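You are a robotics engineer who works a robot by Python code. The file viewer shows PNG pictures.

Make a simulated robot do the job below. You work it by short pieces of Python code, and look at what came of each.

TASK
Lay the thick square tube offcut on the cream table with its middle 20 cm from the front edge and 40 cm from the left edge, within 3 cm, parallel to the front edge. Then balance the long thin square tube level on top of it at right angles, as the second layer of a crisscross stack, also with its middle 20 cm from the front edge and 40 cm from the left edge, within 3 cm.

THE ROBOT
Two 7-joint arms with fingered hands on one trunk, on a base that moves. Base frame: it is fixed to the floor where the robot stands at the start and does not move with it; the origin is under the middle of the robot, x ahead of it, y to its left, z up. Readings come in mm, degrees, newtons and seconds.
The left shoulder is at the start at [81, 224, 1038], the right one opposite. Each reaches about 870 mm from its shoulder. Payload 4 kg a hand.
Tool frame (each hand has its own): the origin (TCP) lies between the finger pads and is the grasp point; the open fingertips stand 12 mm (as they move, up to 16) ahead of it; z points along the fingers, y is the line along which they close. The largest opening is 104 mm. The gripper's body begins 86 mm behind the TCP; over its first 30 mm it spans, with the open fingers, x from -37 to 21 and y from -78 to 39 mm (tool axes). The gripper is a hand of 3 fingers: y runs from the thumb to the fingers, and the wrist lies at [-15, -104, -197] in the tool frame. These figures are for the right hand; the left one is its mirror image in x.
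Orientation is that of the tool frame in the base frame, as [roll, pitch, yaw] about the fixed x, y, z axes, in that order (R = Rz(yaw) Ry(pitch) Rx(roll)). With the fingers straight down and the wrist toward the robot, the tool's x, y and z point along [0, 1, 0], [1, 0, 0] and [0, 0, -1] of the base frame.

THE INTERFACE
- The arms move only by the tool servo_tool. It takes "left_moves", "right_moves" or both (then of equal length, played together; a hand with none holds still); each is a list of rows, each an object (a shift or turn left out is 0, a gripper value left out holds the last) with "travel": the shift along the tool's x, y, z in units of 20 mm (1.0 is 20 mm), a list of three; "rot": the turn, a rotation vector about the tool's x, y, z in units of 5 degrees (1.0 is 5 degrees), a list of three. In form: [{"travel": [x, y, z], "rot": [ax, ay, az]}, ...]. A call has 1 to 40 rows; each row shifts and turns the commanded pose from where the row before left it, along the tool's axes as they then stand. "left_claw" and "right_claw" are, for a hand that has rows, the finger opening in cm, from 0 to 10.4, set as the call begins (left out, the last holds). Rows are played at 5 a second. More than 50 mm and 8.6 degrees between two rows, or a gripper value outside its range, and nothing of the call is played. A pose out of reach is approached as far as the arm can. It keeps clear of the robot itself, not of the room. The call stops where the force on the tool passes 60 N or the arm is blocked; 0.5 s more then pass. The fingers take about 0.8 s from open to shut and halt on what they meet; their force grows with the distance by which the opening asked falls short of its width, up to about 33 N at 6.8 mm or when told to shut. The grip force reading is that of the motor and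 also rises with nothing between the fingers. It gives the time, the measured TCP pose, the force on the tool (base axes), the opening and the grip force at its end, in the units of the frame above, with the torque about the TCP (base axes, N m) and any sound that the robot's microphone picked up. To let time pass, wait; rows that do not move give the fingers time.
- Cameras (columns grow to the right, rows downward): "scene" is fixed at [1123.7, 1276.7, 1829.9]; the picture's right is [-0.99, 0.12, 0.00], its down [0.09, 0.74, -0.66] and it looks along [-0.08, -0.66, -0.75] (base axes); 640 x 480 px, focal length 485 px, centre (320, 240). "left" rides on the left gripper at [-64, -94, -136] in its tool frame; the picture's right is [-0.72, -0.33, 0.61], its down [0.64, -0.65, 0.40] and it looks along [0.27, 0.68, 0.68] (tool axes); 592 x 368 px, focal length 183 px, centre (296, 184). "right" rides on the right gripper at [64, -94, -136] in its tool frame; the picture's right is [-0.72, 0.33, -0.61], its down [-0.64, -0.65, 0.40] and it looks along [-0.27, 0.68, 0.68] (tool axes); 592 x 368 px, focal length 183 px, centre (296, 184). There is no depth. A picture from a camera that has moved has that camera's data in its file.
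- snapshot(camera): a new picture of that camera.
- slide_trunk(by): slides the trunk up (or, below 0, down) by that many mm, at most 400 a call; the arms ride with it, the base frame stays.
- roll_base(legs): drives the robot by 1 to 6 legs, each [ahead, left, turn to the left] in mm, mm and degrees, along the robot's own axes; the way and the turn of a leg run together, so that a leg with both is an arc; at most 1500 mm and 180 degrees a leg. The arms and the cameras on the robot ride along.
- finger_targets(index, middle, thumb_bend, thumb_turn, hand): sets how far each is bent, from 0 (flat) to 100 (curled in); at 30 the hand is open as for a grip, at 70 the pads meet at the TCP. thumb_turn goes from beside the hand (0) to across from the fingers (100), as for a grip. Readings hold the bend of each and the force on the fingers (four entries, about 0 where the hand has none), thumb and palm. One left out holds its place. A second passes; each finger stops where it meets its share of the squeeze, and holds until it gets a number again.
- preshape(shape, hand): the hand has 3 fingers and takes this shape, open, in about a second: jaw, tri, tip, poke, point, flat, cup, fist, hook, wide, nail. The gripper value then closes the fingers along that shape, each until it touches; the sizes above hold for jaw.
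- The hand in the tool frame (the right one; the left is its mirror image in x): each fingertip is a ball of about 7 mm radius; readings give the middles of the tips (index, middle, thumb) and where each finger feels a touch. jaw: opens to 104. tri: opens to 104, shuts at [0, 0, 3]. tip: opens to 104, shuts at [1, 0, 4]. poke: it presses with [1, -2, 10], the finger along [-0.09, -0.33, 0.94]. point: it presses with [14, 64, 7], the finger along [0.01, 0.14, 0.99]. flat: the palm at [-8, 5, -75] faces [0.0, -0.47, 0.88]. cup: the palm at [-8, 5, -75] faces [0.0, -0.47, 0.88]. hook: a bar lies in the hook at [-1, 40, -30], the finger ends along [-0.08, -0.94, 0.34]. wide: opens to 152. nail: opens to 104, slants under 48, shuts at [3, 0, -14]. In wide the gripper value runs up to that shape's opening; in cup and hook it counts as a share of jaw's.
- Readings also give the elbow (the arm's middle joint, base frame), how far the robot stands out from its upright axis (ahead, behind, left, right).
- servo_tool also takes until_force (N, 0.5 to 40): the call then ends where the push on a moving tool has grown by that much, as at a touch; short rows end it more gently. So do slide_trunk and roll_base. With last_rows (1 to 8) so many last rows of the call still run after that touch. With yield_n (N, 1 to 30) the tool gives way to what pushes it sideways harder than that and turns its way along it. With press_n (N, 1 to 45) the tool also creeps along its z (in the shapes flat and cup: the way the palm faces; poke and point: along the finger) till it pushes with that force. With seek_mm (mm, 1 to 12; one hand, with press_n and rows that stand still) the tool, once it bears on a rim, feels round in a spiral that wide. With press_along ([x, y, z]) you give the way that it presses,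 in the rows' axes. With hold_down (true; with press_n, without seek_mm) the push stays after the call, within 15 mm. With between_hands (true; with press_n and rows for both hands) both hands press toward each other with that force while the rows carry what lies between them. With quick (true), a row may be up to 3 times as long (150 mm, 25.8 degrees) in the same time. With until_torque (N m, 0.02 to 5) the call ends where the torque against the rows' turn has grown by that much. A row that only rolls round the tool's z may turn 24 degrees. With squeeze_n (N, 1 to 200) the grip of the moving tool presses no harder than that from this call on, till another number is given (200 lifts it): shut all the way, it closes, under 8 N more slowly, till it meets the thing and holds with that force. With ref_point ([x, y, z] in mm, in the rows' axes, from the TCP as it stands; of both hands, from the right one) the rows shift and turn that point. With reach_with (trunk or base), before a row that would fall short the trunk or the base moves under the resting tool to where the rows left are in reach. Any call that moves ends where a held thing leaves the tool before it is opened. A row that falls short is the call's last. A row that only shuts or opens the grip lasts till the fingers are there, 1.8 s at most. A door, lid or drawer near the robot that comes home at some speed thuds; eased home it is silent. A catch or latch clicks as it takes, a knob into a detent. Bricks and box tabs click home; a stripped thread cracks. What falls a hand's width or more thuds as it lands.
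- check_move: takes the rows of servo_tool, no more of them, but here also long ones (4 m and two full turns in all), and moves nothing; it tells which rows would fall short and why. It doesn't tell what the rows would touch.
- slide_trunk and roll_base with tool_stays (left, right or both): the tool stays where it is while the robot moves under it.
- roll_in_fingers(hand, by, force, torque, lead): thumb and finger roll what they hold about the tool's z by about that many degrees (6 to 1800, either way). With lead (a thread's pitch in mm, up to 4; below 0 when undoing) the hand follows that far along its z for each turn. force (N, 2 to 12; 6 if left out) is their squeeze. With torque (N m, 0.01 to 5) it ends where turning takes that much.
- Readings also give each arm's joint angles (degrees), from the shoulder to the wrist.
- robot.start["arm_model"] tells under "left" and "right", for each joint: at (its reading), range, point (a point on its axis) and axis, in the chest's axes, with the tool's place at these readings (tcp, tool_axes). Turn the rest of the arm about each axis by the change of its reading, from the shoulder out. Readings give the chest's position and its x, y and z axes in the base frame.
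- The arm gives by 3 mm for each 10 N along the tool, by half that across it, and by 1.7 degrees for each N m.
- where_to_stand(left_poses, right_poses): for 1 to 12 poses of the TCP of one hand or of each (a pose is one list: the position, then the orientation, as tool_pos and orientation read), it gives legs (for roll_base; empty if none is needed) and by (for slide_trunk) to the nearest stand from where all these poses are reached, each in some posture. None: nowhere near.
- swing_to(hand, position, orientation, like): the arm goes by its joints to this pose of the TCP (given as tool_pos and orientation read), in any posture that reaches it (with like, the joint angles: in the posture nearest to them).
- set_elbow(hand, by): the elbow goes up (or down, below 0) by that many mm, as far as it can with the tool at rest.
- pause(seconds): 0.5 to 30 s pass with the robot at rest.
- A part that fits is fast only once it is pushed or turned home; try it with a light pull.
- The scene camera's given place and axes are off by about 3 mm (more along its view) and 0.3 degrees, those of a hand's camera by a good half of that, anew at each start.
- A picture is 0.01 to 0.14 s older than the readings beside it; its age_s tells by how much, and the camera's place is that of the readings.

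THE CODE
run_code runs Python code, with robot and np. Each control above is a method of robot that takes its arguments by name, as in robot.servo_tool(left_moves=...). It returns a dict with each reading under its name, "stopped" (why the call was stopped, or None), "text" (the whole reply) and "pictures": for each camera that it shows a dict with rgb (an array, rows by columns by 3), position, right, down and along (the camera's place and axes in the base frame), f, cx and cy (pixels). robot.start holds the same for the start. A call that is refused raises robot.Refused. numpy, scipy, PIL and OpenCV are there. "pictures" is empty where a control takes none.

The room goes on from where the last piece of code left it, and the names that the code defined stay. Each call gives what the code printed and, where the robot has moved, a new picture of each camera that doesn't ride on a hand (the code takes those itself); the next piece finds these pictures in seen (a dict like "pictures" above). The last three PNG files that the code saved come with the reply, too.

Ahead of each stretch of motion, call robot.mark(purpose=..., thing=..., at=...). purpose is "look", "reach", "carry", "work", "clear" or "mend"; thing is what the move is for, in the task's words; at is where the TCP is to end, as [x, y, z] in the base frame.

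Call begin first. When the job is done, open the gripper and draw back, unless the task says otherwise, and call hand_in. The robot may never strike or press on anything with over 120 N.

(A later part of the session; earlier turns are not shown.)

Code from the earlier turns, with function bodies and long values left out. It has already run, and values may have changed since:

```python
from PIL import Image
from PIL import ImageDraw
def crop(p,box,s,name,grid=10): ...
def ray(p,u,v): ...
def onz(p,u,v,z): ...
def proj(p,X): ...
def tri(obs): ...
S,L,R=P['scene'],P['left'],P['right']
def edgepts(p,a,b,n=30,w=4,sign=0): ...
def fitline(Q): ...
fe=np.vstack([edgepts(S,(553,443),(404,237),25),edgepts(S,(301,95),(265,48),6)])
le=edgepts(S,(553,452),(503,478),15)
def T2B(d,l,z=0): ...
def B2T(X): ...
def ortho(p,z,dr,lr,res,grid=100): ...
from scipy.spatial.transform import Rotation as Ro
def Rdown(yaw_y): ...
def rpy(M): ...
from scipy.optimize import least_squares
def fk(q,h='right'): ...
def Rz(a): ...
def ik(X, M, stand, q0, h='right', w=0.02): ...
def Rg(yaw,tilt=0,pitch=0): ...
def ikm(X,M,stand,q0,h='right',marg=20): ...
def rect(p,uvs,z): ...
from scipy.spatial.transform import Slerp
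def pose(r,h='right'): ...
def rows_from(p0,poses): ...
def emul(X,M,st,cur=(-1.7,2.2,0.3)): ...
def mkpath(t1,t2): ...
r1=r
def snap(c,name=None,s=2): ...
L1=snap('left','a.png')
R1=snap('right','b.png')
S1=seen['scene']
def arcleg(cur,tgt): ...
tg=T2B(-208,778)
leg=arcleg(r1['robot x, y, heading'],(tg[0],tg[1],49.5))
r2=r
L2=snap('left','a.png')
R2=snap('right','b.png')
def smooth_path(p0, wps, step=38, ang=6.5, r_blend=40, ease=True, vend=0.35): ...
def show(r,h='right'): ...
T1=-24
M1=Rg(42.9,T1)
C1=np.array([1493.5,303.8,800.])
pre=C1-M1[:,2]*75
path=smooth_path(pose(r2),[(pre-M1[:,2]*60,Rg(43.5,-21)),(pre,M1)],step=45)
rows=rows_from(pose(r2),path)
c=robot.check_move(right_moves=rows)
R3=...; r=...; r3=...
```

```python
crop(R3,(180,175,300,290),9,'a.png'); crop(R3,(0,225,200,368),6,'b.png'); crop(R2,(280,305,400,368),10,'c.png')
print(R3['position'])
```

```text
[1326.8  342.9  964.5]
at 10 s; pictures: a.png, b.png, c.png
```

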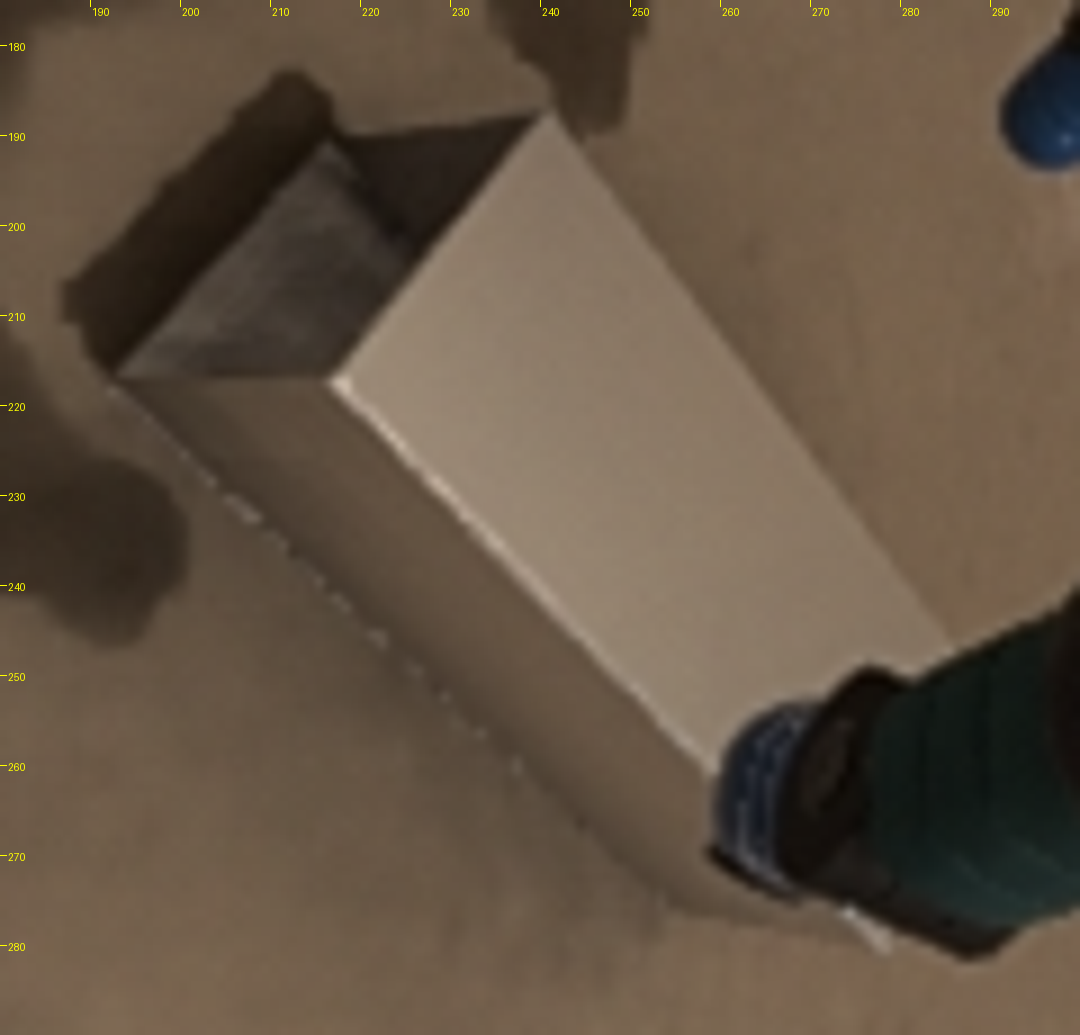

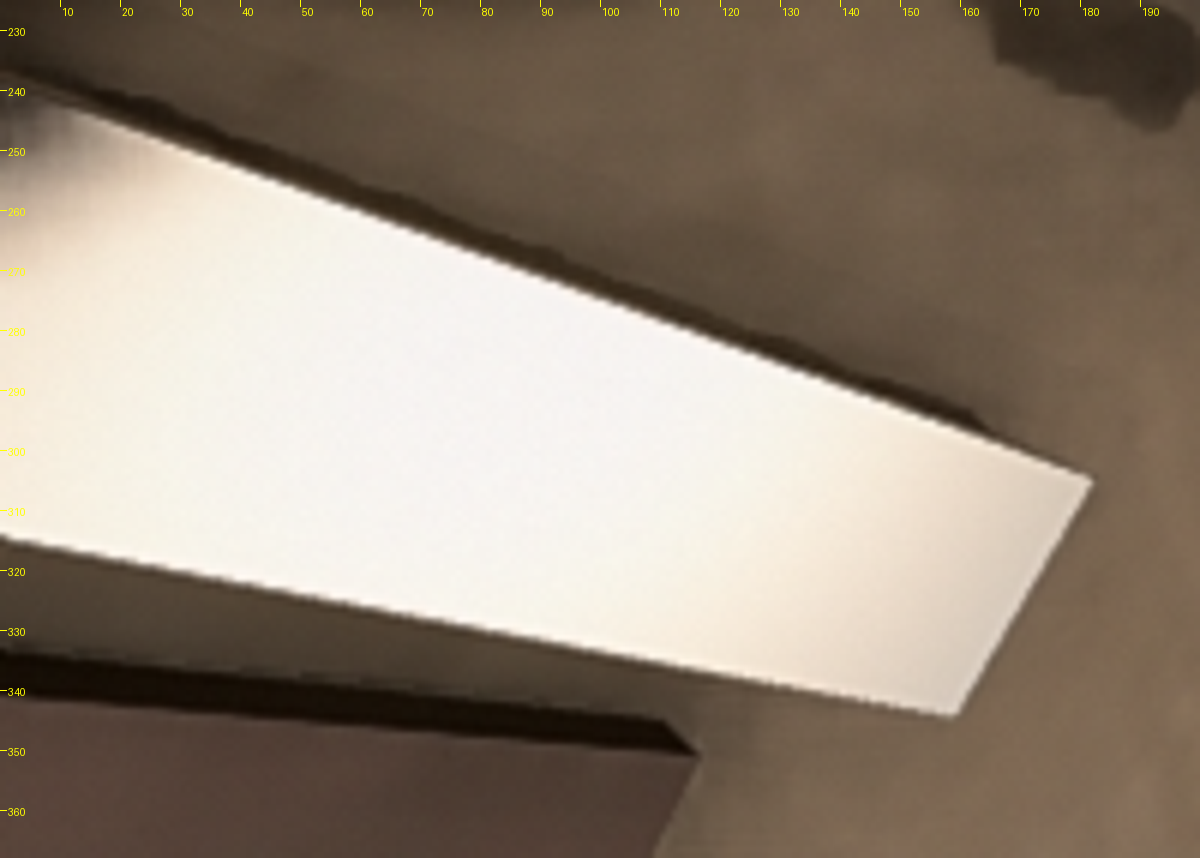

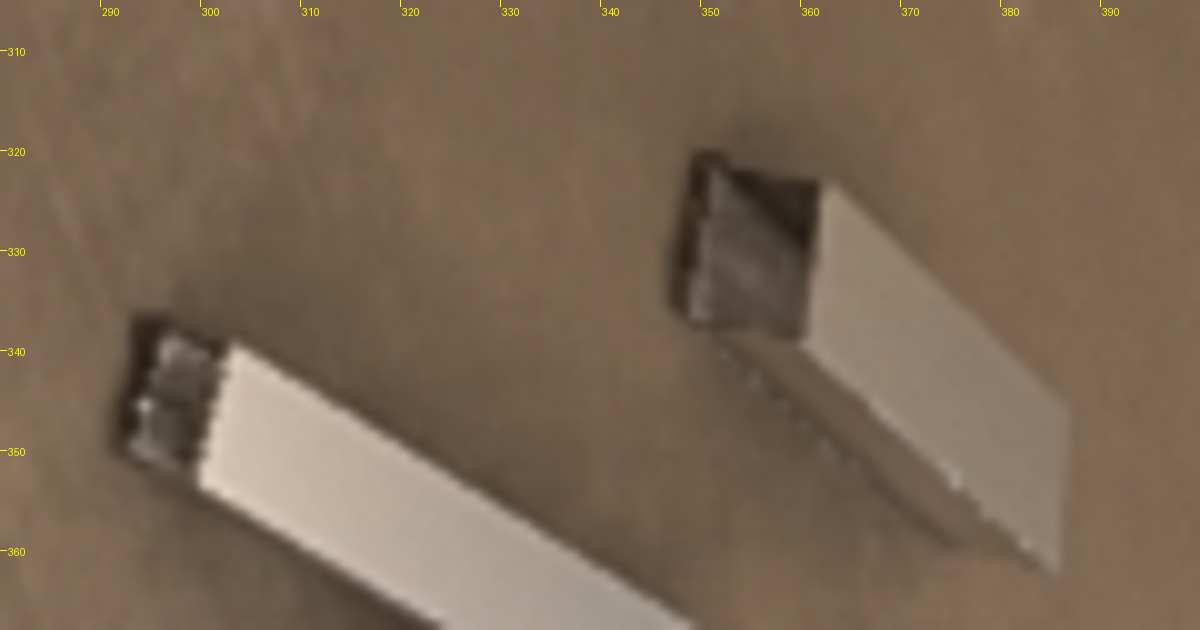

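```python
def corner(par,sa,sn,top):
    x,y,yaw,Ln,W,z0=par; a=np.radians(yaw); n=np.array([np.cos(a),np.sin(a),0]); ax=np.array([np.sin(a),-np.cos(a),0])
    return np.array([x,y,z0+W*top])+ax*sa*Ln/2+n*sn*W/2   # sa=+1 right end, sn=+1 far side
obs_thick=[(R3,-1,-1,1,216.3,217),(R3,-1,1,1,240.8,187.2),(R3,-1,-1,0,191.8,217),(R3,-1,1,0,216.3,190),(R3,1,-1,1,279,281),(R3,1,-1,0,254,275.8),
 (R2,-1,-1,1,359.8,339.2),(R2,-1,1,1,362.6,323),(R2,1,1,1,387.3,345.7),(R2,1,-1,1,386,362.6),(R2,-1,-1,0,348.5,337.3),(R2,-1,1,0,351.3,321.7)]
def fitbox(obs,p0):
    f=lambda p:np.concatenate([proj(c,corner(p,sa,sn,t))-[u,v] for c,sa,sn,t,u,v in obs])
    s=least_squares(f,p0); return s.x,s.fun
pk,res=fitbox(obs_thick,[1493,304,43,118,40,779]); print(pk,res)
obs_thin=[(R3,1,1,1,182.4,304.8),(R3,1,-1,1,159.3,344.5),(R2,-1,1,1,303.2,338.8),(R2,-1,-1,1,299.5,353.5),(R2,-1,1,0,296,337.5),(R2,-1,-1,0,292.3,351)]
pn,res=fitbox(obs_thin,[1332,325,48.5,203,25,779]); print(pn,res)
print('scene resid',[proj(S,corner(pk,*k))-uv for k,uv in [((1,1,1),(128.6,226)),((1,-1,1),(140.2,218.3)),((-1,-1,1),(165.8,238)),((-1,1,1),(154.5,246.2))]])
a=np.radians(48.6); nT=np.array([np.cos(a),np.sin(a),0]); aT=np.array([np.sin(a),-np.cos(a),0]); cT=np.array([pn[0],pn[1],0])
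for nm,z,uvs in [('thin far',804.5,[(20,245.7),(100,274.7),(182.4,304.8)]),('thin near',804.5,[(0,314.3),(80,329.5),(159.3,344.5)]),('plate top',789,[(0,341),(60,346),(116.5,351)]),('plate bottom',779.5,[(0,333.5),(110.5,344.8)])]:
    print(nm,[np.array([(onz(R3,*uv,z)-cT)@aT,(onz(R3,*uv,z)-cT)@nT]) for uv in uvs])
print(np.array([[(X-cT)@aT,(X-cT)@nT] for X in np.array([[1292.6,324.3,0],[1227.5,234.2,0],[1321.4,148.7,0]])]))
```

```text
[1481.5  304.4   43.   116.6   39.   783.8] [ 0.5 -0.4  0.1 -0.5 -0.4  0.4  0.1  0.3 -0.2 -0.1  0.6  0.3  0.4  0.4
 -0.2  0.3 -0.9  0.2 -0.4  0.1 -0.2 -0.2 -0.3  0. ]
[1328.8  320.6   48.2  199.2   25.7  770.2] [ 0.3  0.1 -0.2 -0.1 -0.1  0.4 -0.1 -0.   0.2 -0.2  0.  -0.1]
scene resid [array([ 4.3, -1. ]), array([ 4. , -0.9]), array([ 4.1, -1.2]), array([ 4. , -1.3])]
thin far [array([-2.8, 12. ]), array([32.9, 12.1]), array([93.6, 12.3])]
thin near [array([ 13.2, -12.3]), array([ 44.6, -12.3]), array([ 93.9, -12.1])]
plate top [array([ 24.6, -24.1]), array([ 47.9, -23. ]), array([ 78.1, -21.7])]
plate bottom [array([ 24.3, -23.6]), array([ 76.8, -21.2])]
[[ -29.6  -21.1]
 [ -18.9 -131.8]
 [ 108.1 -133.8]]
at 10 s; pictures: none, as the robot has not moved
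```

```python
CAM={id(S):'s',id(L):'l',id(L1):'l',id(L2):'l',id(R):'r',id(R1):'r',id(R2):'r',id(R3):'r'}
def adj(p,e):
    B=np.column_stack([p['right'],p['down'],p['along']]); u,_,vt=np.linalg.svd(B); B=u@vt
    B2=B@Ro.from_rotvec(np.radians(e[3:6])).as_matrix()
    q=dict(p); q['position']=p['position']+B@e[:3]; q['right'],q['down'],q['along']=B2.T; return q
obs_thick_all=obs_thick+[(S,1,1,1,128.6,226),(S,1,-1,1,140.2,218.3),(S,-1,-1,1,165.8,238),(S,-1,1,1,154.5,246.2),(S,-1,1,0,158,255.5),(S,-1,-1,0,169.2,247.5),
  (L,-1,-1,1,265.5,80.7),(L,-1,1,1,261.7,83),(L,1,-1,1,273.7,63),(R,-1,-1,1,250.2,29.3),(R,-1,1,1,249.7,24),(R,1,-1,1,273.5,44.5)]
obs_thin_all=obs_thin+[(S,1,1,1,177.2,224.2),(S,1,-1,1,183.2,218.9),(S,-1,-1,1,235.9,248.8),(S,-1,1,1,229.8,254.3),(L,-1,-1,1,270,103),(R,-1,-1,1,211.7,26.5),(R,1,-1,1,260,50.5)]
EDG=[(S,0,fe[::4]),(S,1,le[::4])]
for p,k,a,b in [(L2,0,(335,254.5),(585,273)),(L2,1,(324,10),(298.5,225)),(R2,1,(5,34),(295,97.5)),(R1,0,(5,187),(195,338)),(L1,0,(305,240),(585,88))]:
    EDG.append((p,k,edgepts(p,a,b,5,w=2.5)))
PTS=[[(S,211.5,196.3),(L,303.7,60),(R,268,76)],[(S,242.3,213.3),(L,297,80),(R,240.5,64.3)],[(S,558.2,449.6),(L,188.3,334.2)]]
shots=[L,L1,L2,R,R1,R2,R3]
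def unpack(x):
    e={'s':x[0:6],'l':x[6:12],'r':x[12:18]}; z=x[18]; tb=x[19:22]; k=np.r_[x[22:27],z]; n=np.r_[x[27:32],z]; pts=x[32:41].reshape(3,3); sh=x[41:].reshape(-1,6)
    cams={id(S):adj(S,e['s'])}
    for p,s_ in zip(shots,sh): cams[id(p)]=adj(p,e[CAM[id(p)]]+s_)
    return e,z,tb,k,n,pts,sh,cams
def resid(x):
    e,z,tb,k,n,pts,sh,cams=unpack(x); out=[e['s']/[3,3,5,.3,.3,.3],e['l']/[1.7,1.7,2.5,.17,.17,.17],e['r']/[1.7,1.7,2.5,.17,.17,.17],(sh/[.6,.6,.6,.08,.08,.08]).ravel()]
    for par,obs in((k,obs_thick_all),(n,obs_thin_all)):
        for c,sa,sn,t,u,v in obs: out.append((proj(cams[id(c)],corner(par,sa,sn,t))-[u,v])/(0.9 if c is L or c is R else .45))
    a=np.radians(tb[2]); D=np.array([np.cos(a),np.sin(a),0]);Ld=np.array([np.sin(a),-np.cos(a),0]); c0=np.array([tb[0],tb[1],z])
    for c,kk,E in EDG:
        cc=cams[id(c)]; dirn=Ld if kk==0 else D; nn=np.cross(c0-cc['position'],dirn); nn/=np.linalg.norm(nn)
        out.append(np.array([ray(cc,*q)[1]@nn*cc['f'] for q in E])/.5)
    for X,ob in zip(pts,PTS):
        for c,u,v in ob: out.append((proj(cams[id(c)],X)-[u,v])/.6)
    out.append((pts[2]-c0)/1.)
    return np.concatenate(out)
x0=np.r_[np.zeros(18),779.5,580,1001,16,1490,304,43,118,40,1330,325,48.5,203,25,1321,149,789,1227,234,789,584,1001,779,np.zeros(6*len(shots))]
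s=least_squares(resid,x0,loss='soft_l1'); e,z,tb,k,n,pts,sh,cams=unpack(s.x)
sd=np.sqrt(np.diag(np.linalg.inv(s.jac.T@s.jac)))
np.set_printoptions(precision=2)
print(e,z,tb,k,n,pts,sep='\n'); print('sd',sd[18:32],'rms',np.sqrt((s.fun**2).mean()))
```

```text
{'s': array([ 0.78,  0.3 , -2.13,  0.11,  0.32, -0.17]), 'l': array([ 0.77,  0.08, -1.01, -0.07,  0.05, -0.05]), 'r': array([ 0.34, -0.26,  1.44,  0.02, -0.03,  0.06])}
780.0651666563367
[ 578.07 1000.44   16.01]
[1485.44  304.08   42.91  118.26   39.54  780.07]
[1323.97  326.02   48.76  202.54   24.5   780.07]
[[1313.72  148.46  791.34]
 [1220.38  233.52  791.45]
 [ 578.01 1000.43  780.29]]
sd [2.3  1.53 2.14 0.13 2.64 1.66 0.26 0.98 0.42 2.17 1.57 0.21 0.96 0.32] rms 0.3863999179915717
at 10 s; pictures: none, as the robot has not moved
```

```python
COR=np.array([tb[0],tb[1],0.]); TH=np.radians(tb[2]); eD=np.array([np.cos(TH),np.sin(TH),0]); eL=np.array([np.sin(TH),-np.cos(TH),0]); ZT=z
KK,NN,CAMS,EE=k.copy(),n.copy(),cams,e
M1=Rg(KK[2],T1); G1=np.array([KK[0],KK[1],801.])-M1[:,2]*3.5+M1[:,0]*1.0
path=smooth_path(pose(r3),[(G1-M1[:,2]*35,M1),(G1,M1)],step=18,r_blend=15)
rows=rows_from(pose(r3),path); print(len(rows),G1)
c=robot.check_move(right_moves=rows); print(c['text'])
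if 'every row is in reach' in c['text']:
    robot.mark(purpose='reach',thing='thick square tube offcut',at=[float(v) for v in G1])
    r=robot.servo_tool(right_moves=rows); r4=r; show(r)
    R4=snap('right','b.png')
    err=pose(r)[0]-G1
    if r['stopped'] is None and np.linalg.norm(err)<4 and np.linalg.norm(r['right_force'])<3:
        r=robot.servo_tool(right_moves=[{'travel':[0,0,0]}],right_claw=0,squeeze_n=25); r5=r; show(r)
        R5=snap('right','c.png')
```

```text
5 [1483.85  305.79  803.79]
every row is in reach
right fingertips at the last pose, as now bent (base frame): [[1510.0, 339.0, 799.0], [1521.0, 327.0, 805.0], [1451.0, 277.0, 802.0]]
stopped: None
  tool_pos [1481.5, 306.7, 805.3]
  orientation [-180.0, 24.1, 132.9]
  force [0.7, 0.5, -0.4]
  ft_torque [0.02, 0.01, 0.0]
  width 70.4
  finger_force 0.0
  finger forces [0.1, 0.0, 0.0, 0.1, 0.1, 0.0]
  fingertips [[6.2, 42.0, 3.6], [-11.9, 42.3, 3.5], [1.0, -42.8, 3.3]]
  joint angles [57.6, 82.3, -66.9, 73.6, -118.4, 47.7, -161.2]
  elbow [1145.5, 51.3, 1056.5]
  chest [610.6, 208.4, 1033.2] []
stopped: None
  tool_pos [1481.5, 306.8, 804.9]
  orientation [-179.9, 24.1, 133.0]
  force [0.4, -0.7, -0.6]
  ft_torque [-0.04, -0.01, 0.01]
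  width 32.4
  finger_force 24.6
  finger forces [15.2, 7.8, 0.1, 0.1, 22.9, 0.1]
  fingertips [[4.8, 21.3, 3.6], [-11.2, 23.7, 2.8], [0.5, -26.5, 2.5]]
  joint angles [57.5, 82.3, -66.9, 73.6, -118.4, 47.7, -161.2]
  elbow [1145.6, 48.8, 1054.7]
  chest [610.8, 208.5, 1033.2] ['right_touch: [[4.4, 18.3, 3.9], [-11.2, 17.9, 3.0], [-0.1, -22.6, 3.1]]']
at 13 s; pictures: scene, b.png, c.png
```

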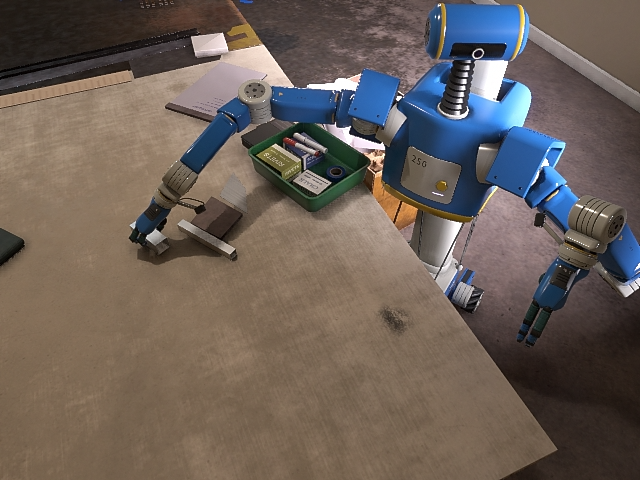

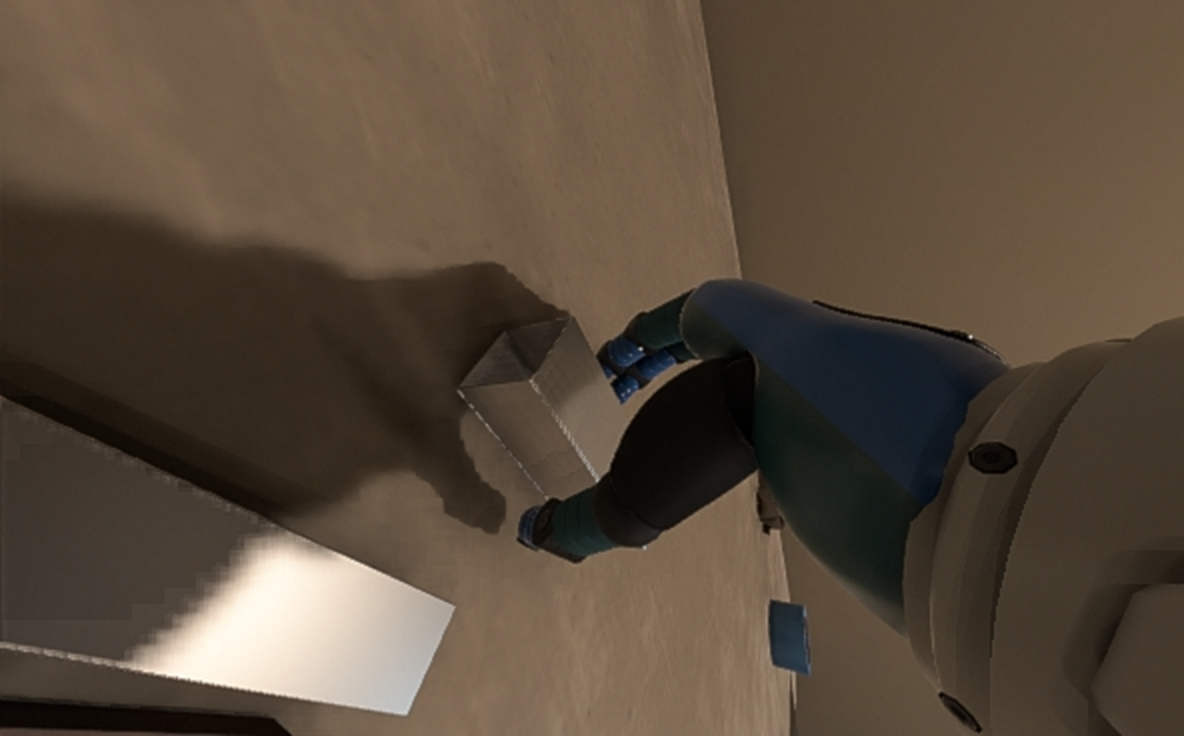

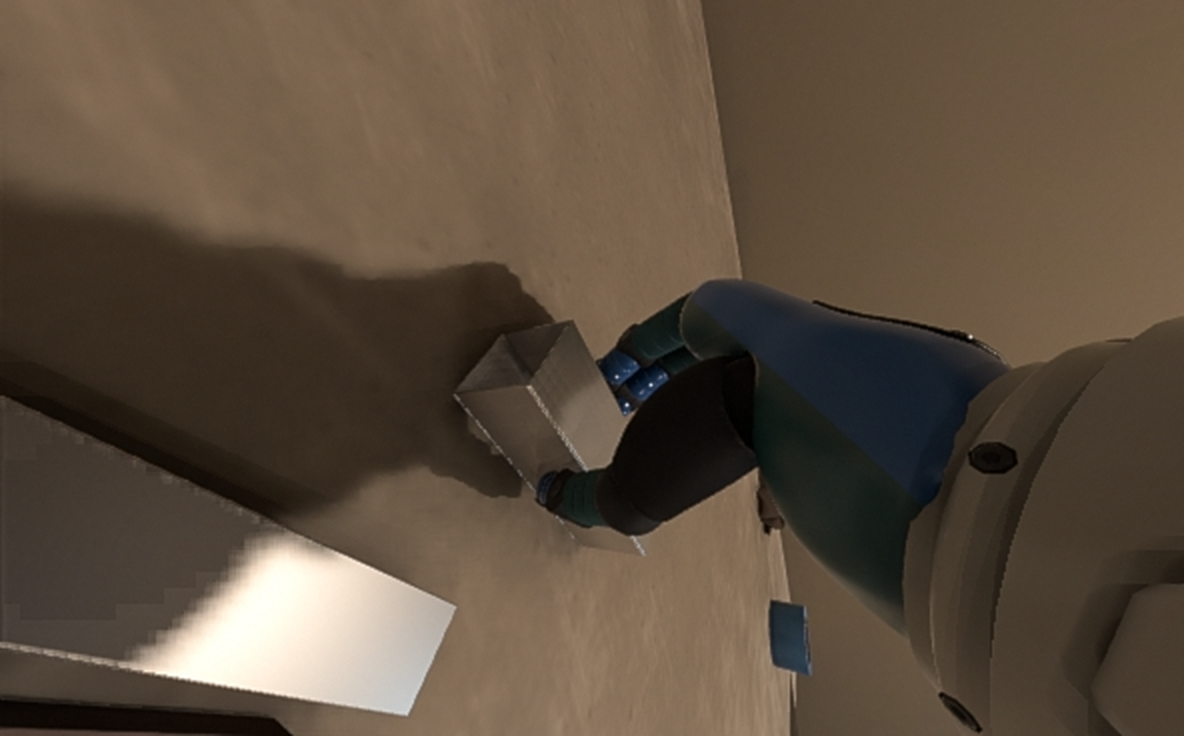

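```python
CMD=(pre+(G1-pose(r3)[0]),M1@pose(r3)[1].T@M1)   # last commanded pose
print('cmd',CMD[0])
X5,M5=pose(r5)
ct=M5.T@(np.array([KK[0],KK[1],ZT+KK[4]/2])-X5); print('tube centre in tool',ct); ct[1]=-2.2
TGT=T2B(200,400); MP1=Rg(np.degrees(TH),T1)
P1=TGT+[0,0,ZT+KK[4]/2]-MP1@ct; print(TGT,P1)
up=np.array([0,0,1.])
path=smooth_path(CMD,[(CMD[0]+up*85,M1),(P1+up*85,MP1),(P1+up*18,MP1)],step=42,r_blend=45,vend=.25)
rows=rows_from(CMD,path); print(len(rows),[p[0] for p in path[:5]])
c=robot.check_move(right_moves=rows); print(c['text'])
if 'every row is in reach' in c['text']:
    robot.mark(purpose='carry',thing='thick square tube offcut',at=[float(v) for v in P1])
    r=robot.servo_tool(right_moves=rows); r6=r; CMD=path[-1]; show(r)
    R6=snap('right','b.png'); L6=snap('left','c.png')
```

```text
cmd [1480.68  307.74  804.61]
tube centre in tool [-2.2   1.04  6.53]
[880.62 671.1    0.  ] [881.44 676.19 804.91]
27 [array([1480.68,  307.74,  818.94]), array([1480.68,  307.74,  838.07]), array([1479.36,  308.56,  859.4 ]), array([1472.05,  313.05,  876.95]), array([1456.48,  322.63,  887.62])]
every row is in reach
right fingertips at the last pose, as now bent (base frame): [[903.0, 683.0, 818.0], [908.0, 670.0, 826.0], [858.0, 666.0, 821.0]]
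stopped: None
  tool_pos [882.7, 675.4, 822.5]
  orientation [179.9, 23.8, 106.3]
  force [0.1, 0.6, -1.8]
  ft_torque [0.05, -0.01, 0.02]
  width 30.2
  finger_force 24.9
  finger forces [15.4, 8.2, 0.0, 0.0, 23.5, 0.0]
  fingertips [[5.4, 21.3, 4.4], [-10.8, 23.0, 4.0], [0.5, -26.5, 2.5]]
  joint angles [110.3, 1.5, -102.0, 63.0, -89.1, 99.7, -77.1]
  elbow [908.2, 441.9, 1122.8]
  chest [608.0, 209.9, 1032.9] ['right_touch: [[5.8, 17.9, 4.2], [-10.4, 17.9, 4.2], [0.6, -21.9, 3.0]]']
at 20 s; pictures: scene, b.png, c.png
```

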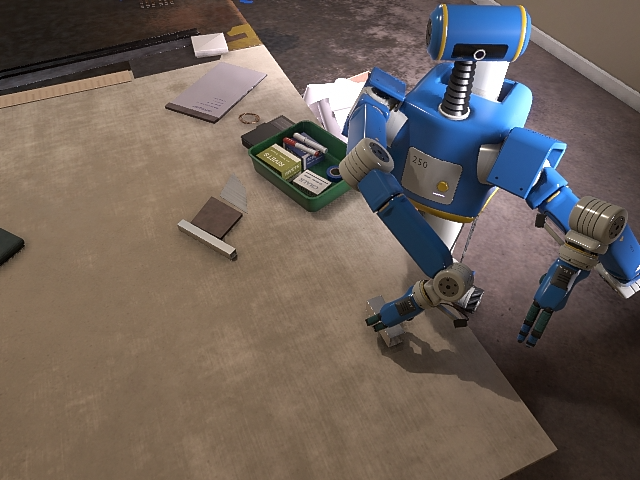

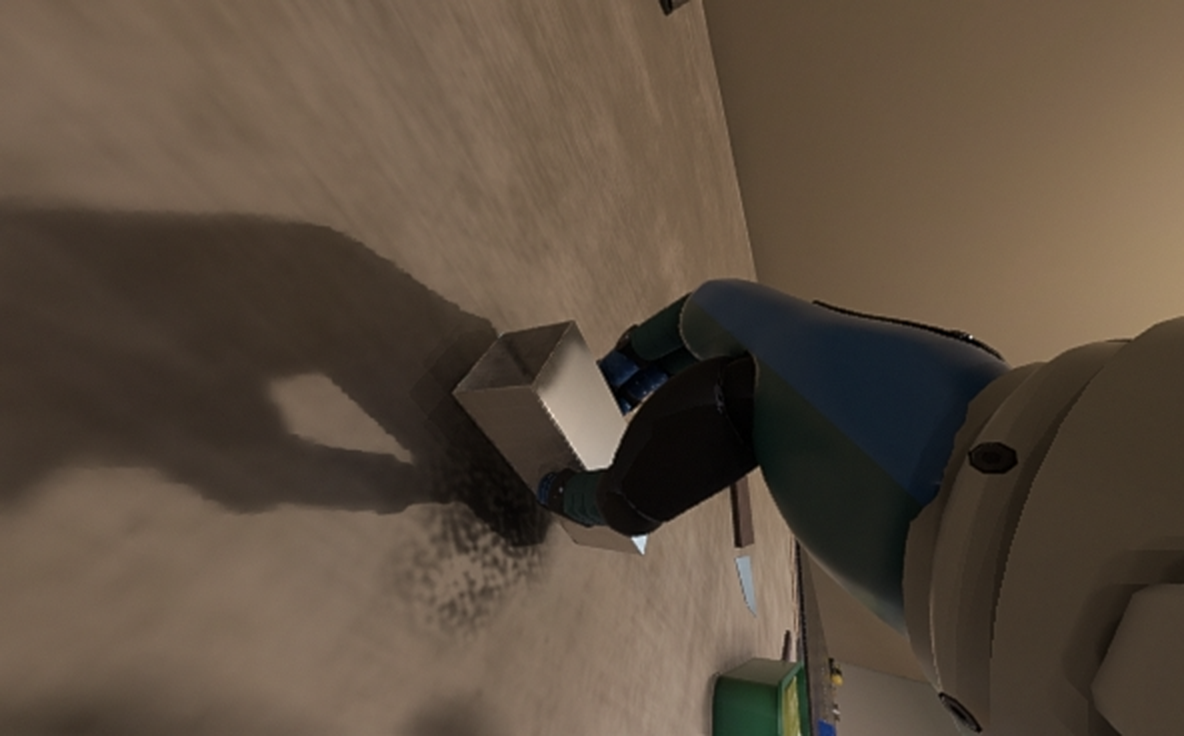

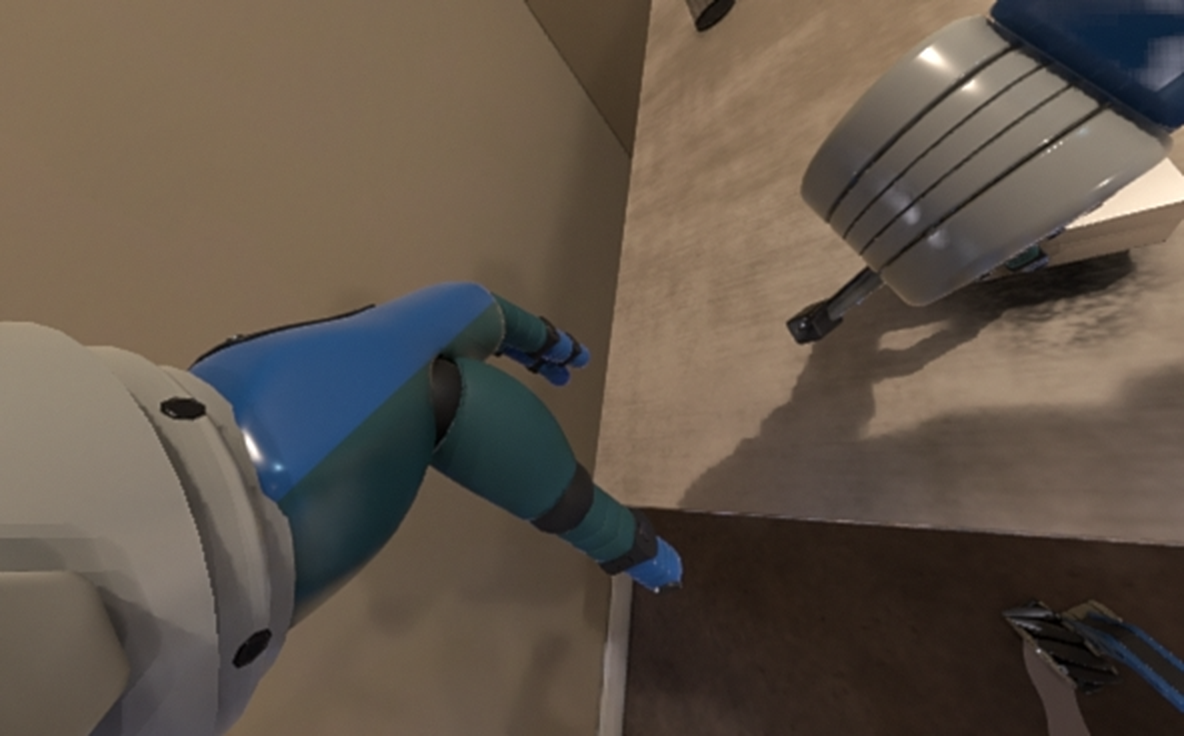

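```python
def overlay(p,pars,box,s,name):
    im=Image.fromarray(p['rgb']).crop(box); im=im.resize((im.width*s,im.height*s),Image.BICUBIC); d=ImageDraw.Draw(im)
    for par in pars:
        for sa in(-1,1):
            for sn in(-1,1):
                for t in(0,1):
                    u,v=(proj(p,corner(par,sa,sn,t))-box[:2])*s; d.ellipse([u-3,v-3,u+3,v+3],outline='red' if t else 'lime')
    im.save(name)
X6,M6=pose(r6); c6=X6+M6@ct; print(c6,B2T(c6))
par=[c6[0],c6[1],16.3,KK[3],KK[4],c6[2]-KK[4]/2]
overlay(adj(R6,EE['r']),[par],(210,145,340,290),7,'a.png'); overlay(adj(seen['scene'],EE['s']),[par],(350,280,430,360),10,'b.png'); overlay(adj(R4,EE['r']),[KK,NN],(0,145,340,368),3,'c.png')
```

```text
[881.9  670.32 817.41] [201.03 401.1 ]
at 20 s; pictures: a.png, b.png, c.png
```

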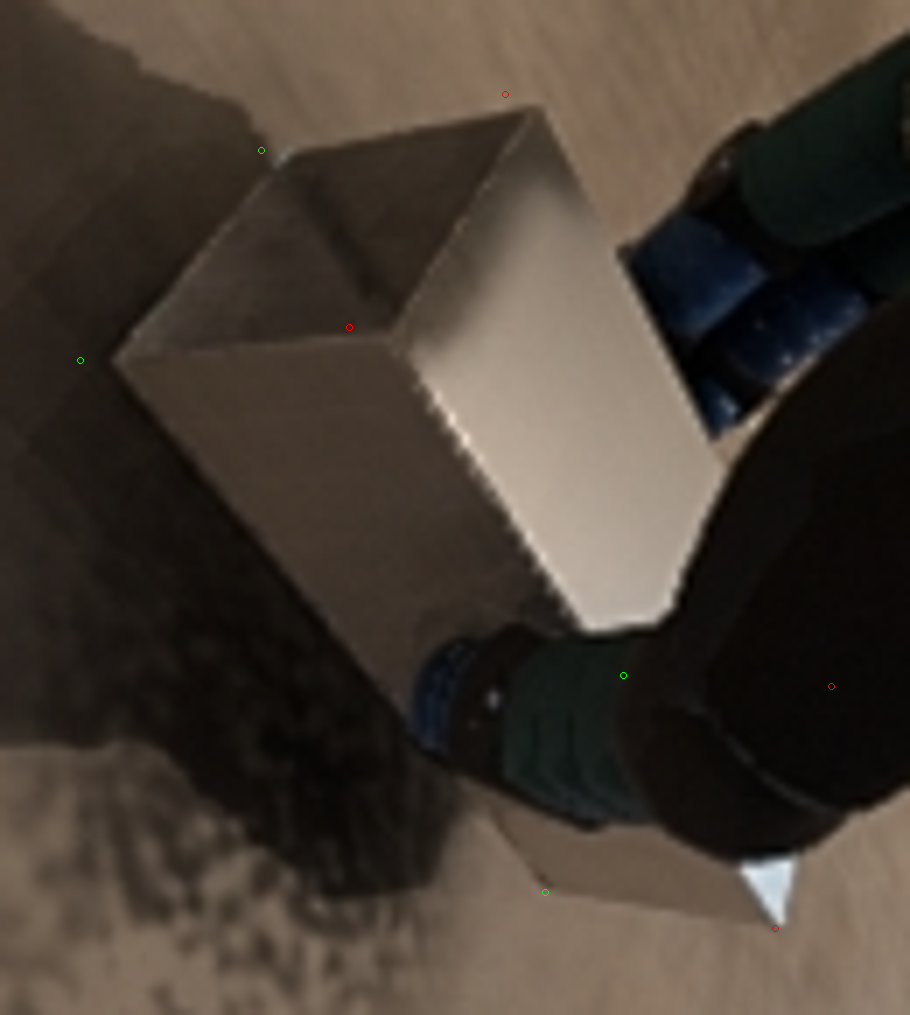

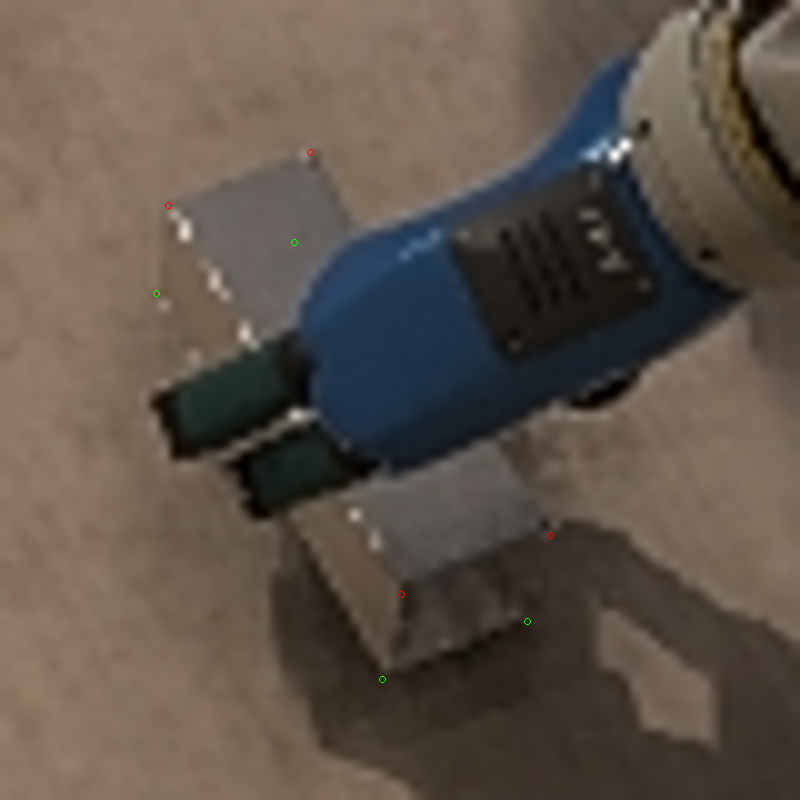

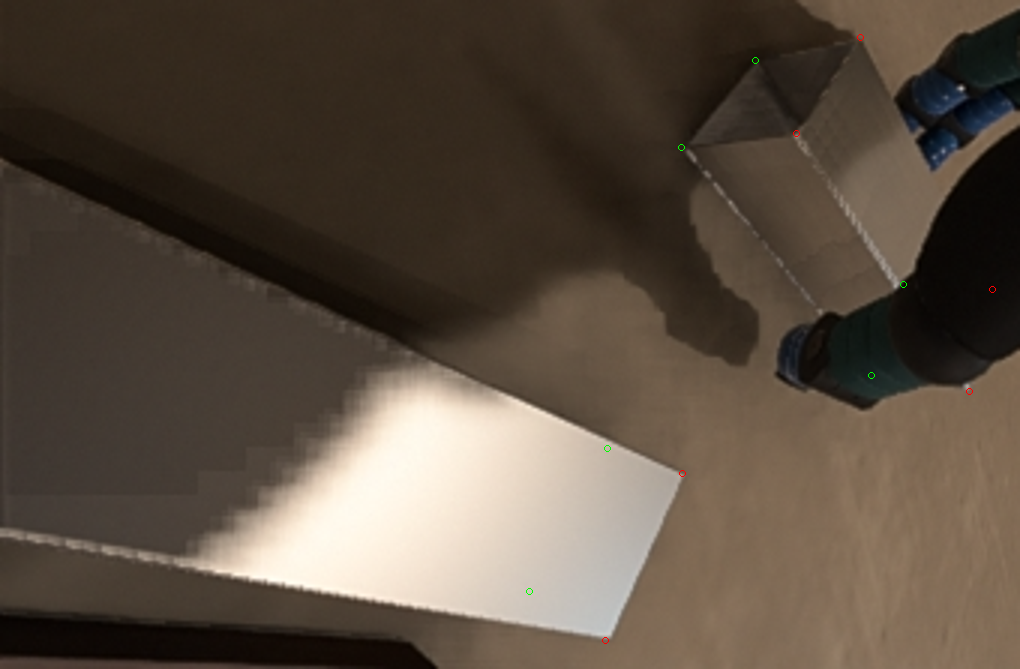

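```python
X,M=CMD; path=[(X-up*dz,M) for dz in (5,10,13,16,18,20,22,24)]
r=robot.servo_tool(right_moves=rows_from(CMD,path),until_force=4); r7=r; show(r); print(r['text'].split('\n')[0])
R7=snap('right','b.png')
```

```text
stopped: stopped in row 8 (right hand): the force on the tool changed by as much as was asked; the commanded pose now lies on the row's line, as far along as the tool got
  tool_pos [883.3, 675.0, 805.7]
  orientation [179.9, 23.9, 106.3]
  force [-0.1, 0.8, -0.6]
  ft_torque [-0.04, -0.02, -0.01]
  width 30.2
  finger_force 25.1
  finger forces [15.2, 8.7, 0.0, 0.0, 23.5, 0.0]
  fingertips [[4.6, 21.9, 3.2], [-10.8, 23.0, 4.0], [0.5, -26.5, 2.5]]
  joint angles [108.6, 0.2, -103.1, 61.8, -89.8, 98.7, -76.7]
  elbow [906.4, 442.8, 1108.4]
  chest [607.9, 209.6, 1032.8] ['right_touch: [[4.7, 18.7, 3.9], [-11.3, 18.3, 3.3], [0.7, -21.4, 3.6]]']
t: 21.9
at 22 s; pictures: scene, b.png
```

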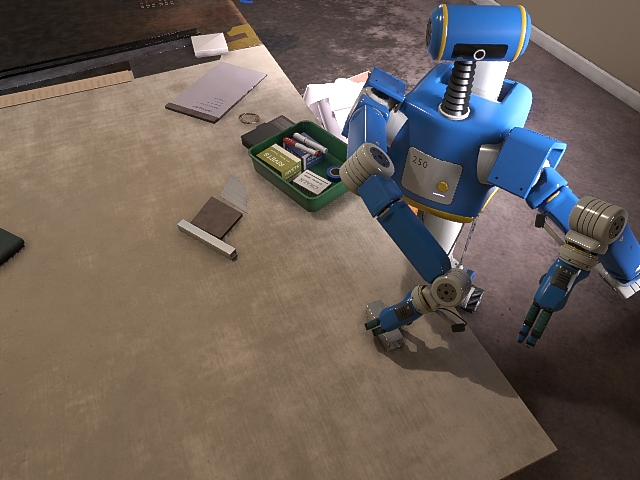

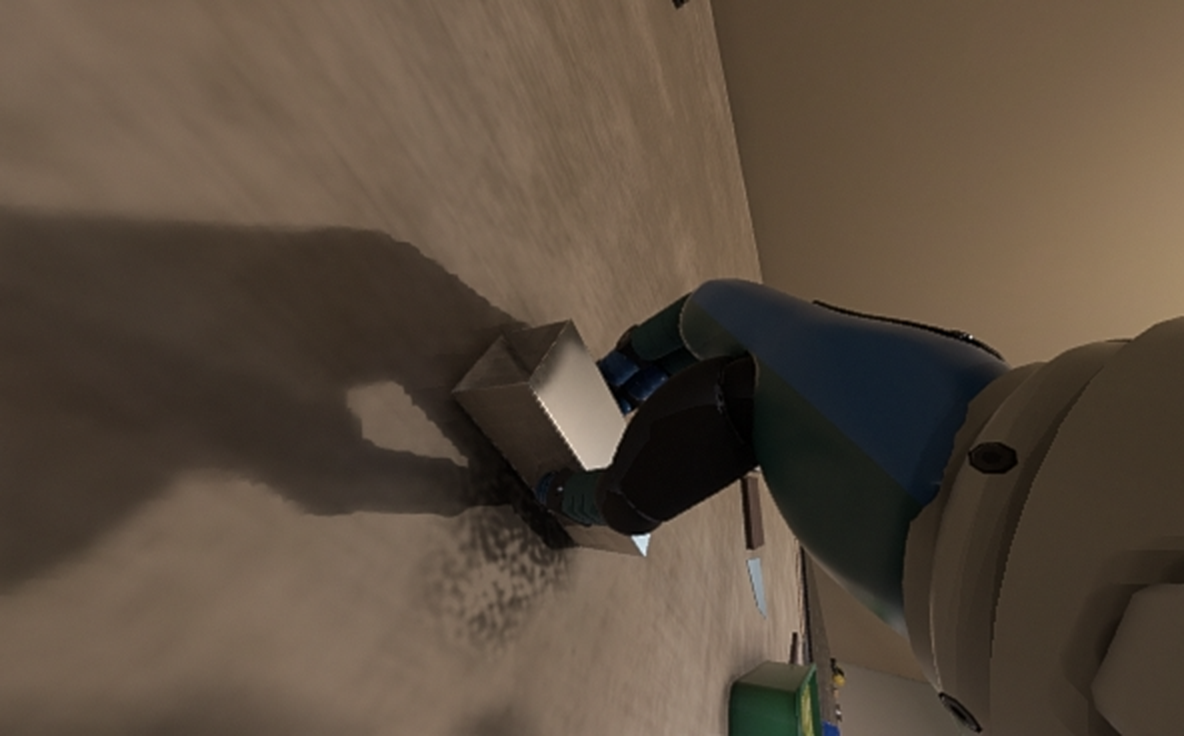

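```python
crop(R4,(0,285,240,368),5,'a.png'); crop(R7,(350,215,400,320),9,'b.png')
a=np.radians(NN[2]); nT=np.array([np.cos(a),np.sin(a),0]); aT=np.array([np.sin(a),-np.cos(a),0]); cT=np.array([NN[0],NN[1],0])
def tc(X): return np.array([(X-cT)@aT,(X-cT)@nT,X[2]])
R3a=CAMS[id(R3)]; R4a=adj(R4,EE['r']); Sa=CAMS[id(S)]; La=CAMS[id(L)]; Ra=CAMS[id(R)]
print('plate corners',[tc(X) for X in pts[:2]])
X,rs=tri([(Sa,220.5,238),(La,278.3,91.3),(Ra,231.3,43)]); print(tc(X),rs)
b=onz(R3a,110.5,344.8,ZT); print('bottom corner',tc(b))
for zt in (787,788,789,790,791,792): print(zt,tc(onz(R3a,116.5,351,zt)),tc(onz(R3a,0,341,zt)),tc(onz(R3a,0,333.5,ZT)))
print('thin corners',tc(tri([(R3a,182.4,304.8),(R4a,228,303.3)])[0]),tc(tri([(R3a,159.3,344.5),(R4a,203.7,357.5)])[0]))
```

```text
plate corners [array([ 109.34, -140.29,  791.34]), array([ -16.92, -137.85,  791.45])]
[-26.87 -27.47 790.42] [array([-0.3, -0.5]), array([0.4, 0.3]), array([-0.2, -0.5])]
bottom corner [ 84.14 -21.04 780.07]
787 [ 86.72 -22.12 787.  ] [ 32.76 -24.38 787.  ] [ 31.87 -23.28 780.07]
788 [ 86.19 -21.9  788.  ] [ 32.53 -24.16 788.  ] [ 31.87 -23.28 780.07]
789 [ 85.65 -21.69 789.  ] [ 32.3  -23.93 789.  ] [ 31.87 -23.28 780.07]
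790 [ 85.12 -21.48 790.  ] [ 32.07 -23.71 790.  ] [ 31.87 -23.28 780.07]
791 [ 84.58 -21.26 791.  ] [ 31.84 -23.48 791.  ] [ 31.87 -23.28 780.07]
792 [ 84.05 -21.05 792.  ] [ 31.61 -23.25 792.  ] [ 31.87 -23.28 780.07]
thin corners [ 99.61  12.16 806.85] [ 99.47 -11.5  807.33]
at 22 s; pictures: a.png, b.png
```

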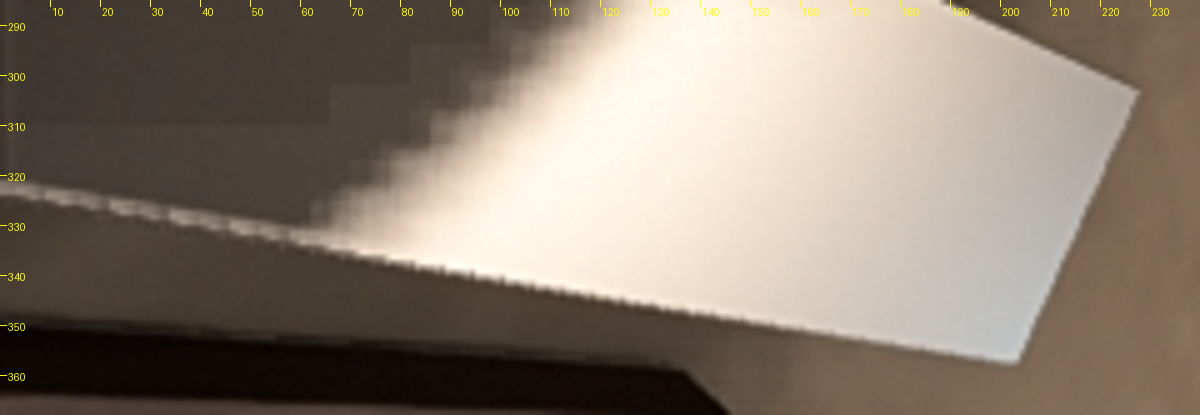

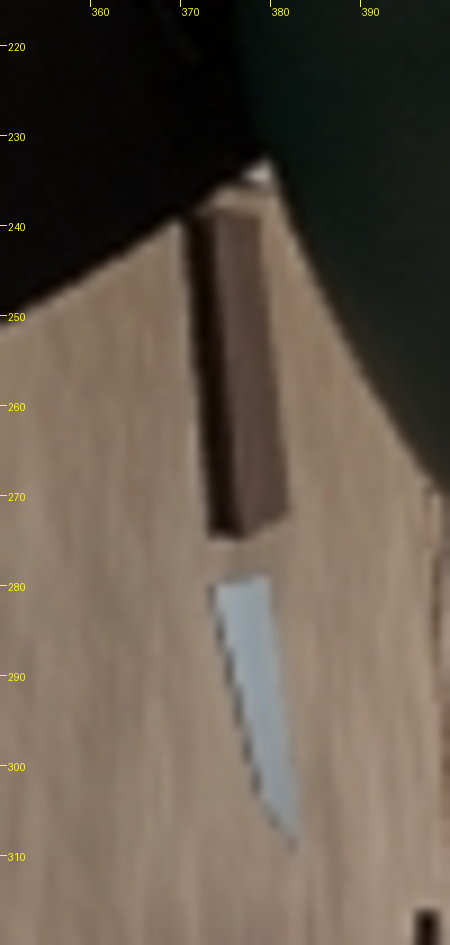

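```python
CMD=(np.array([P1[0],P1[1],pose(r7)[0][2]+0.3]),MP1)
for t2 in (0,-4,-8):
    M2=Rg(NN[2],t2); G2=cT+[0,0,801.5]
    test=[(CMD[0]+up*70,MP1),(G2+up*90,M2),(G2,M2),(G2+up*90,M2),(TGT+up*900,Rg(106,t2)),(TGT+up*840,Rg(106,t2)),(TGT+up*960,Rg(106,t2))]
    print(t2,robot.check_move(right_moves=rows_from(CMD,test))['text'].split('\n')[0])
end=CMD[0]+up*60+eL*8
path=[CMD]+smooth_path(CMD,[(end,MP1)],step=25,vend=.5)
robot.mark(purpose='clear',thing='thick square tube offcut',at=[float(v) for v in end])
r=robot.servo_tool(right_moves=rows_from(CMD,path),right_claw=6.4); r8=r; CMD=path[-1]; show(r)
R8=snap('right','b.png'); L8=snap('left')
```

```text
0 every row is in reach
-4 every row is in reach
-8 every row is in reach
stopped: None
  tool_pos [883.9, 668.0, 865.2]
  orientation [180.0, 23.8, 106.4]
  force [-0.3, 0.3, 0.5]
  ft_torque [0.02, -0.03, 0.01]
  width 64.8
  finger_force 0.2
  finger forces [0.1, 0.0, 0.0, 0.1, 0.0, 0.0]
  fingertips [[6.1, 38.7, 3.9], [-10.8, 38.9, 4.6], [-0.4, -39.7, 3.2]]
  joint angles [114.0, 5.4, -99.7, 66.7, -87.2, 102.2, -77.8]
  elbow [914.0, 429.1, 1146.6]
  chest [607.9, 209.4, 1032.9] []
at 24 s; pictures: scene, b.png
```

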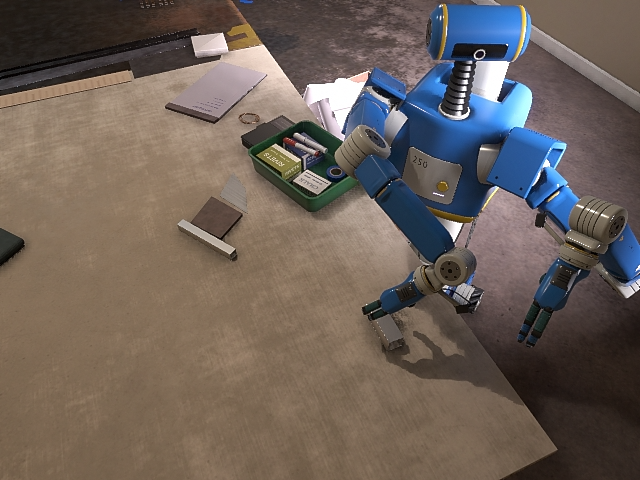

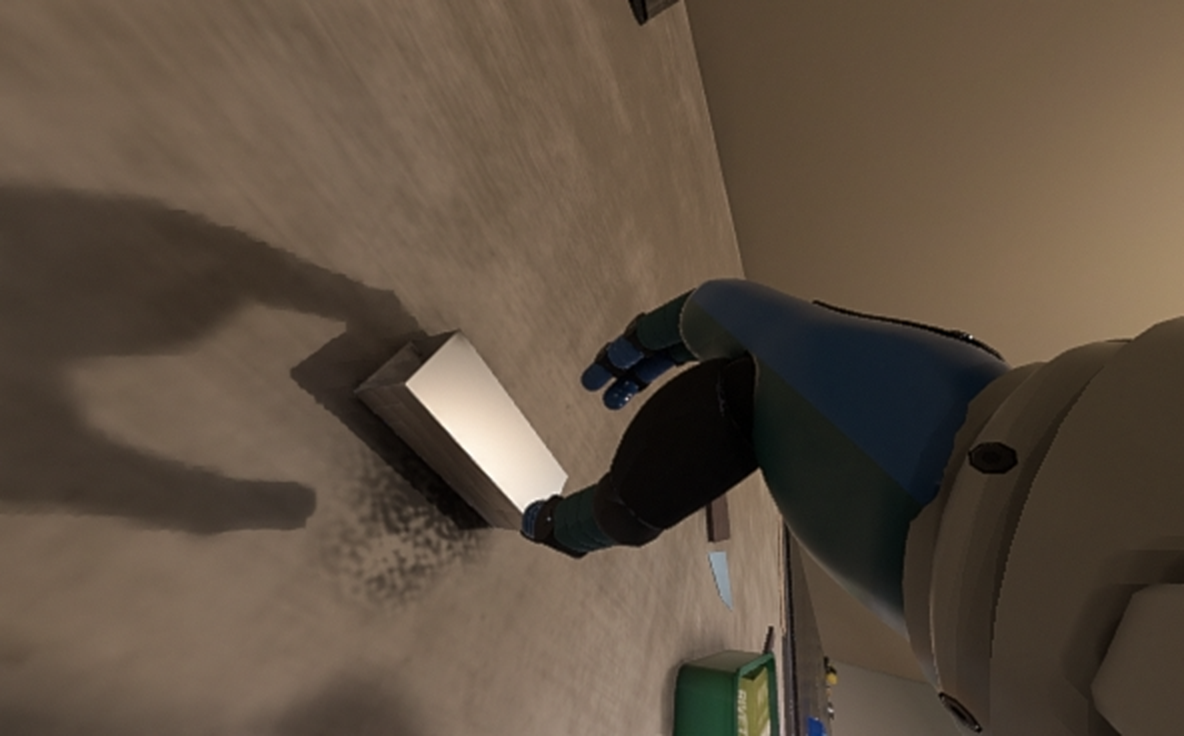

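```python
T2=-3; M2=Rg(NN[2],T2); G2=cT+nT*2.5-aT*1.0+[0,0,801.5]
path=smooth_path(CMD,[(G2+up*80,M2),(G2+up*28,M2)],step=44,r_blend=40,vend=.25)
rows=rows_from(CMD,path); c=robot.check_move(right_moves=rows); print(len(rows),c['text'])
if 'every row is in reach' in c['text']:
    robot.mark(purpose='reach',thing='long thin square tube',at=[float(v) for v in G2])
    r=robot.servo_tool(right_moves=rows,right_claw=3.8); r9=r; CMD=path[-1]; show(r); print(CMD[0])
    R9=snap('right','b.png'); L9=snap('left','c.png')
```

```text
18 every row is in reach
right fingertips at the last pose, as now bent (base frame): [[1348.0, 360.0, 823.0], [1360.0, 349.0, 824.0], [1300.0, 297.0, 824.0]]
stopped: None
  tool_pos [1326.5, 325.3, 826.5]
  orientation [179.9, 3.2, 138.9]
  force [-0.3, -0.5, 0.1]
  ft_torque [0.02, 0.02, -0.01]
  width 37.7
  finger_force 0.2
  finger forces [0.0, 0.1, 0.0, 0.0, 0.0, 0.0]
  fingertips [[5.9, 25.7, 3.7], [-11.0, 25.5, 4.4], [-0.6, -26.2, 3.6]]
  joint angles [101.2, 100.4, -119.6, 103.9, -97.6, 32.7, -150.8]
  elbow [1103.8, -8.7, 1146.9]
  chest [609.5, 208.3, 1033.5] []
[1324.87  328.56  829.5 ]
at 28 s; pictures: scene, b.png, c.png
```

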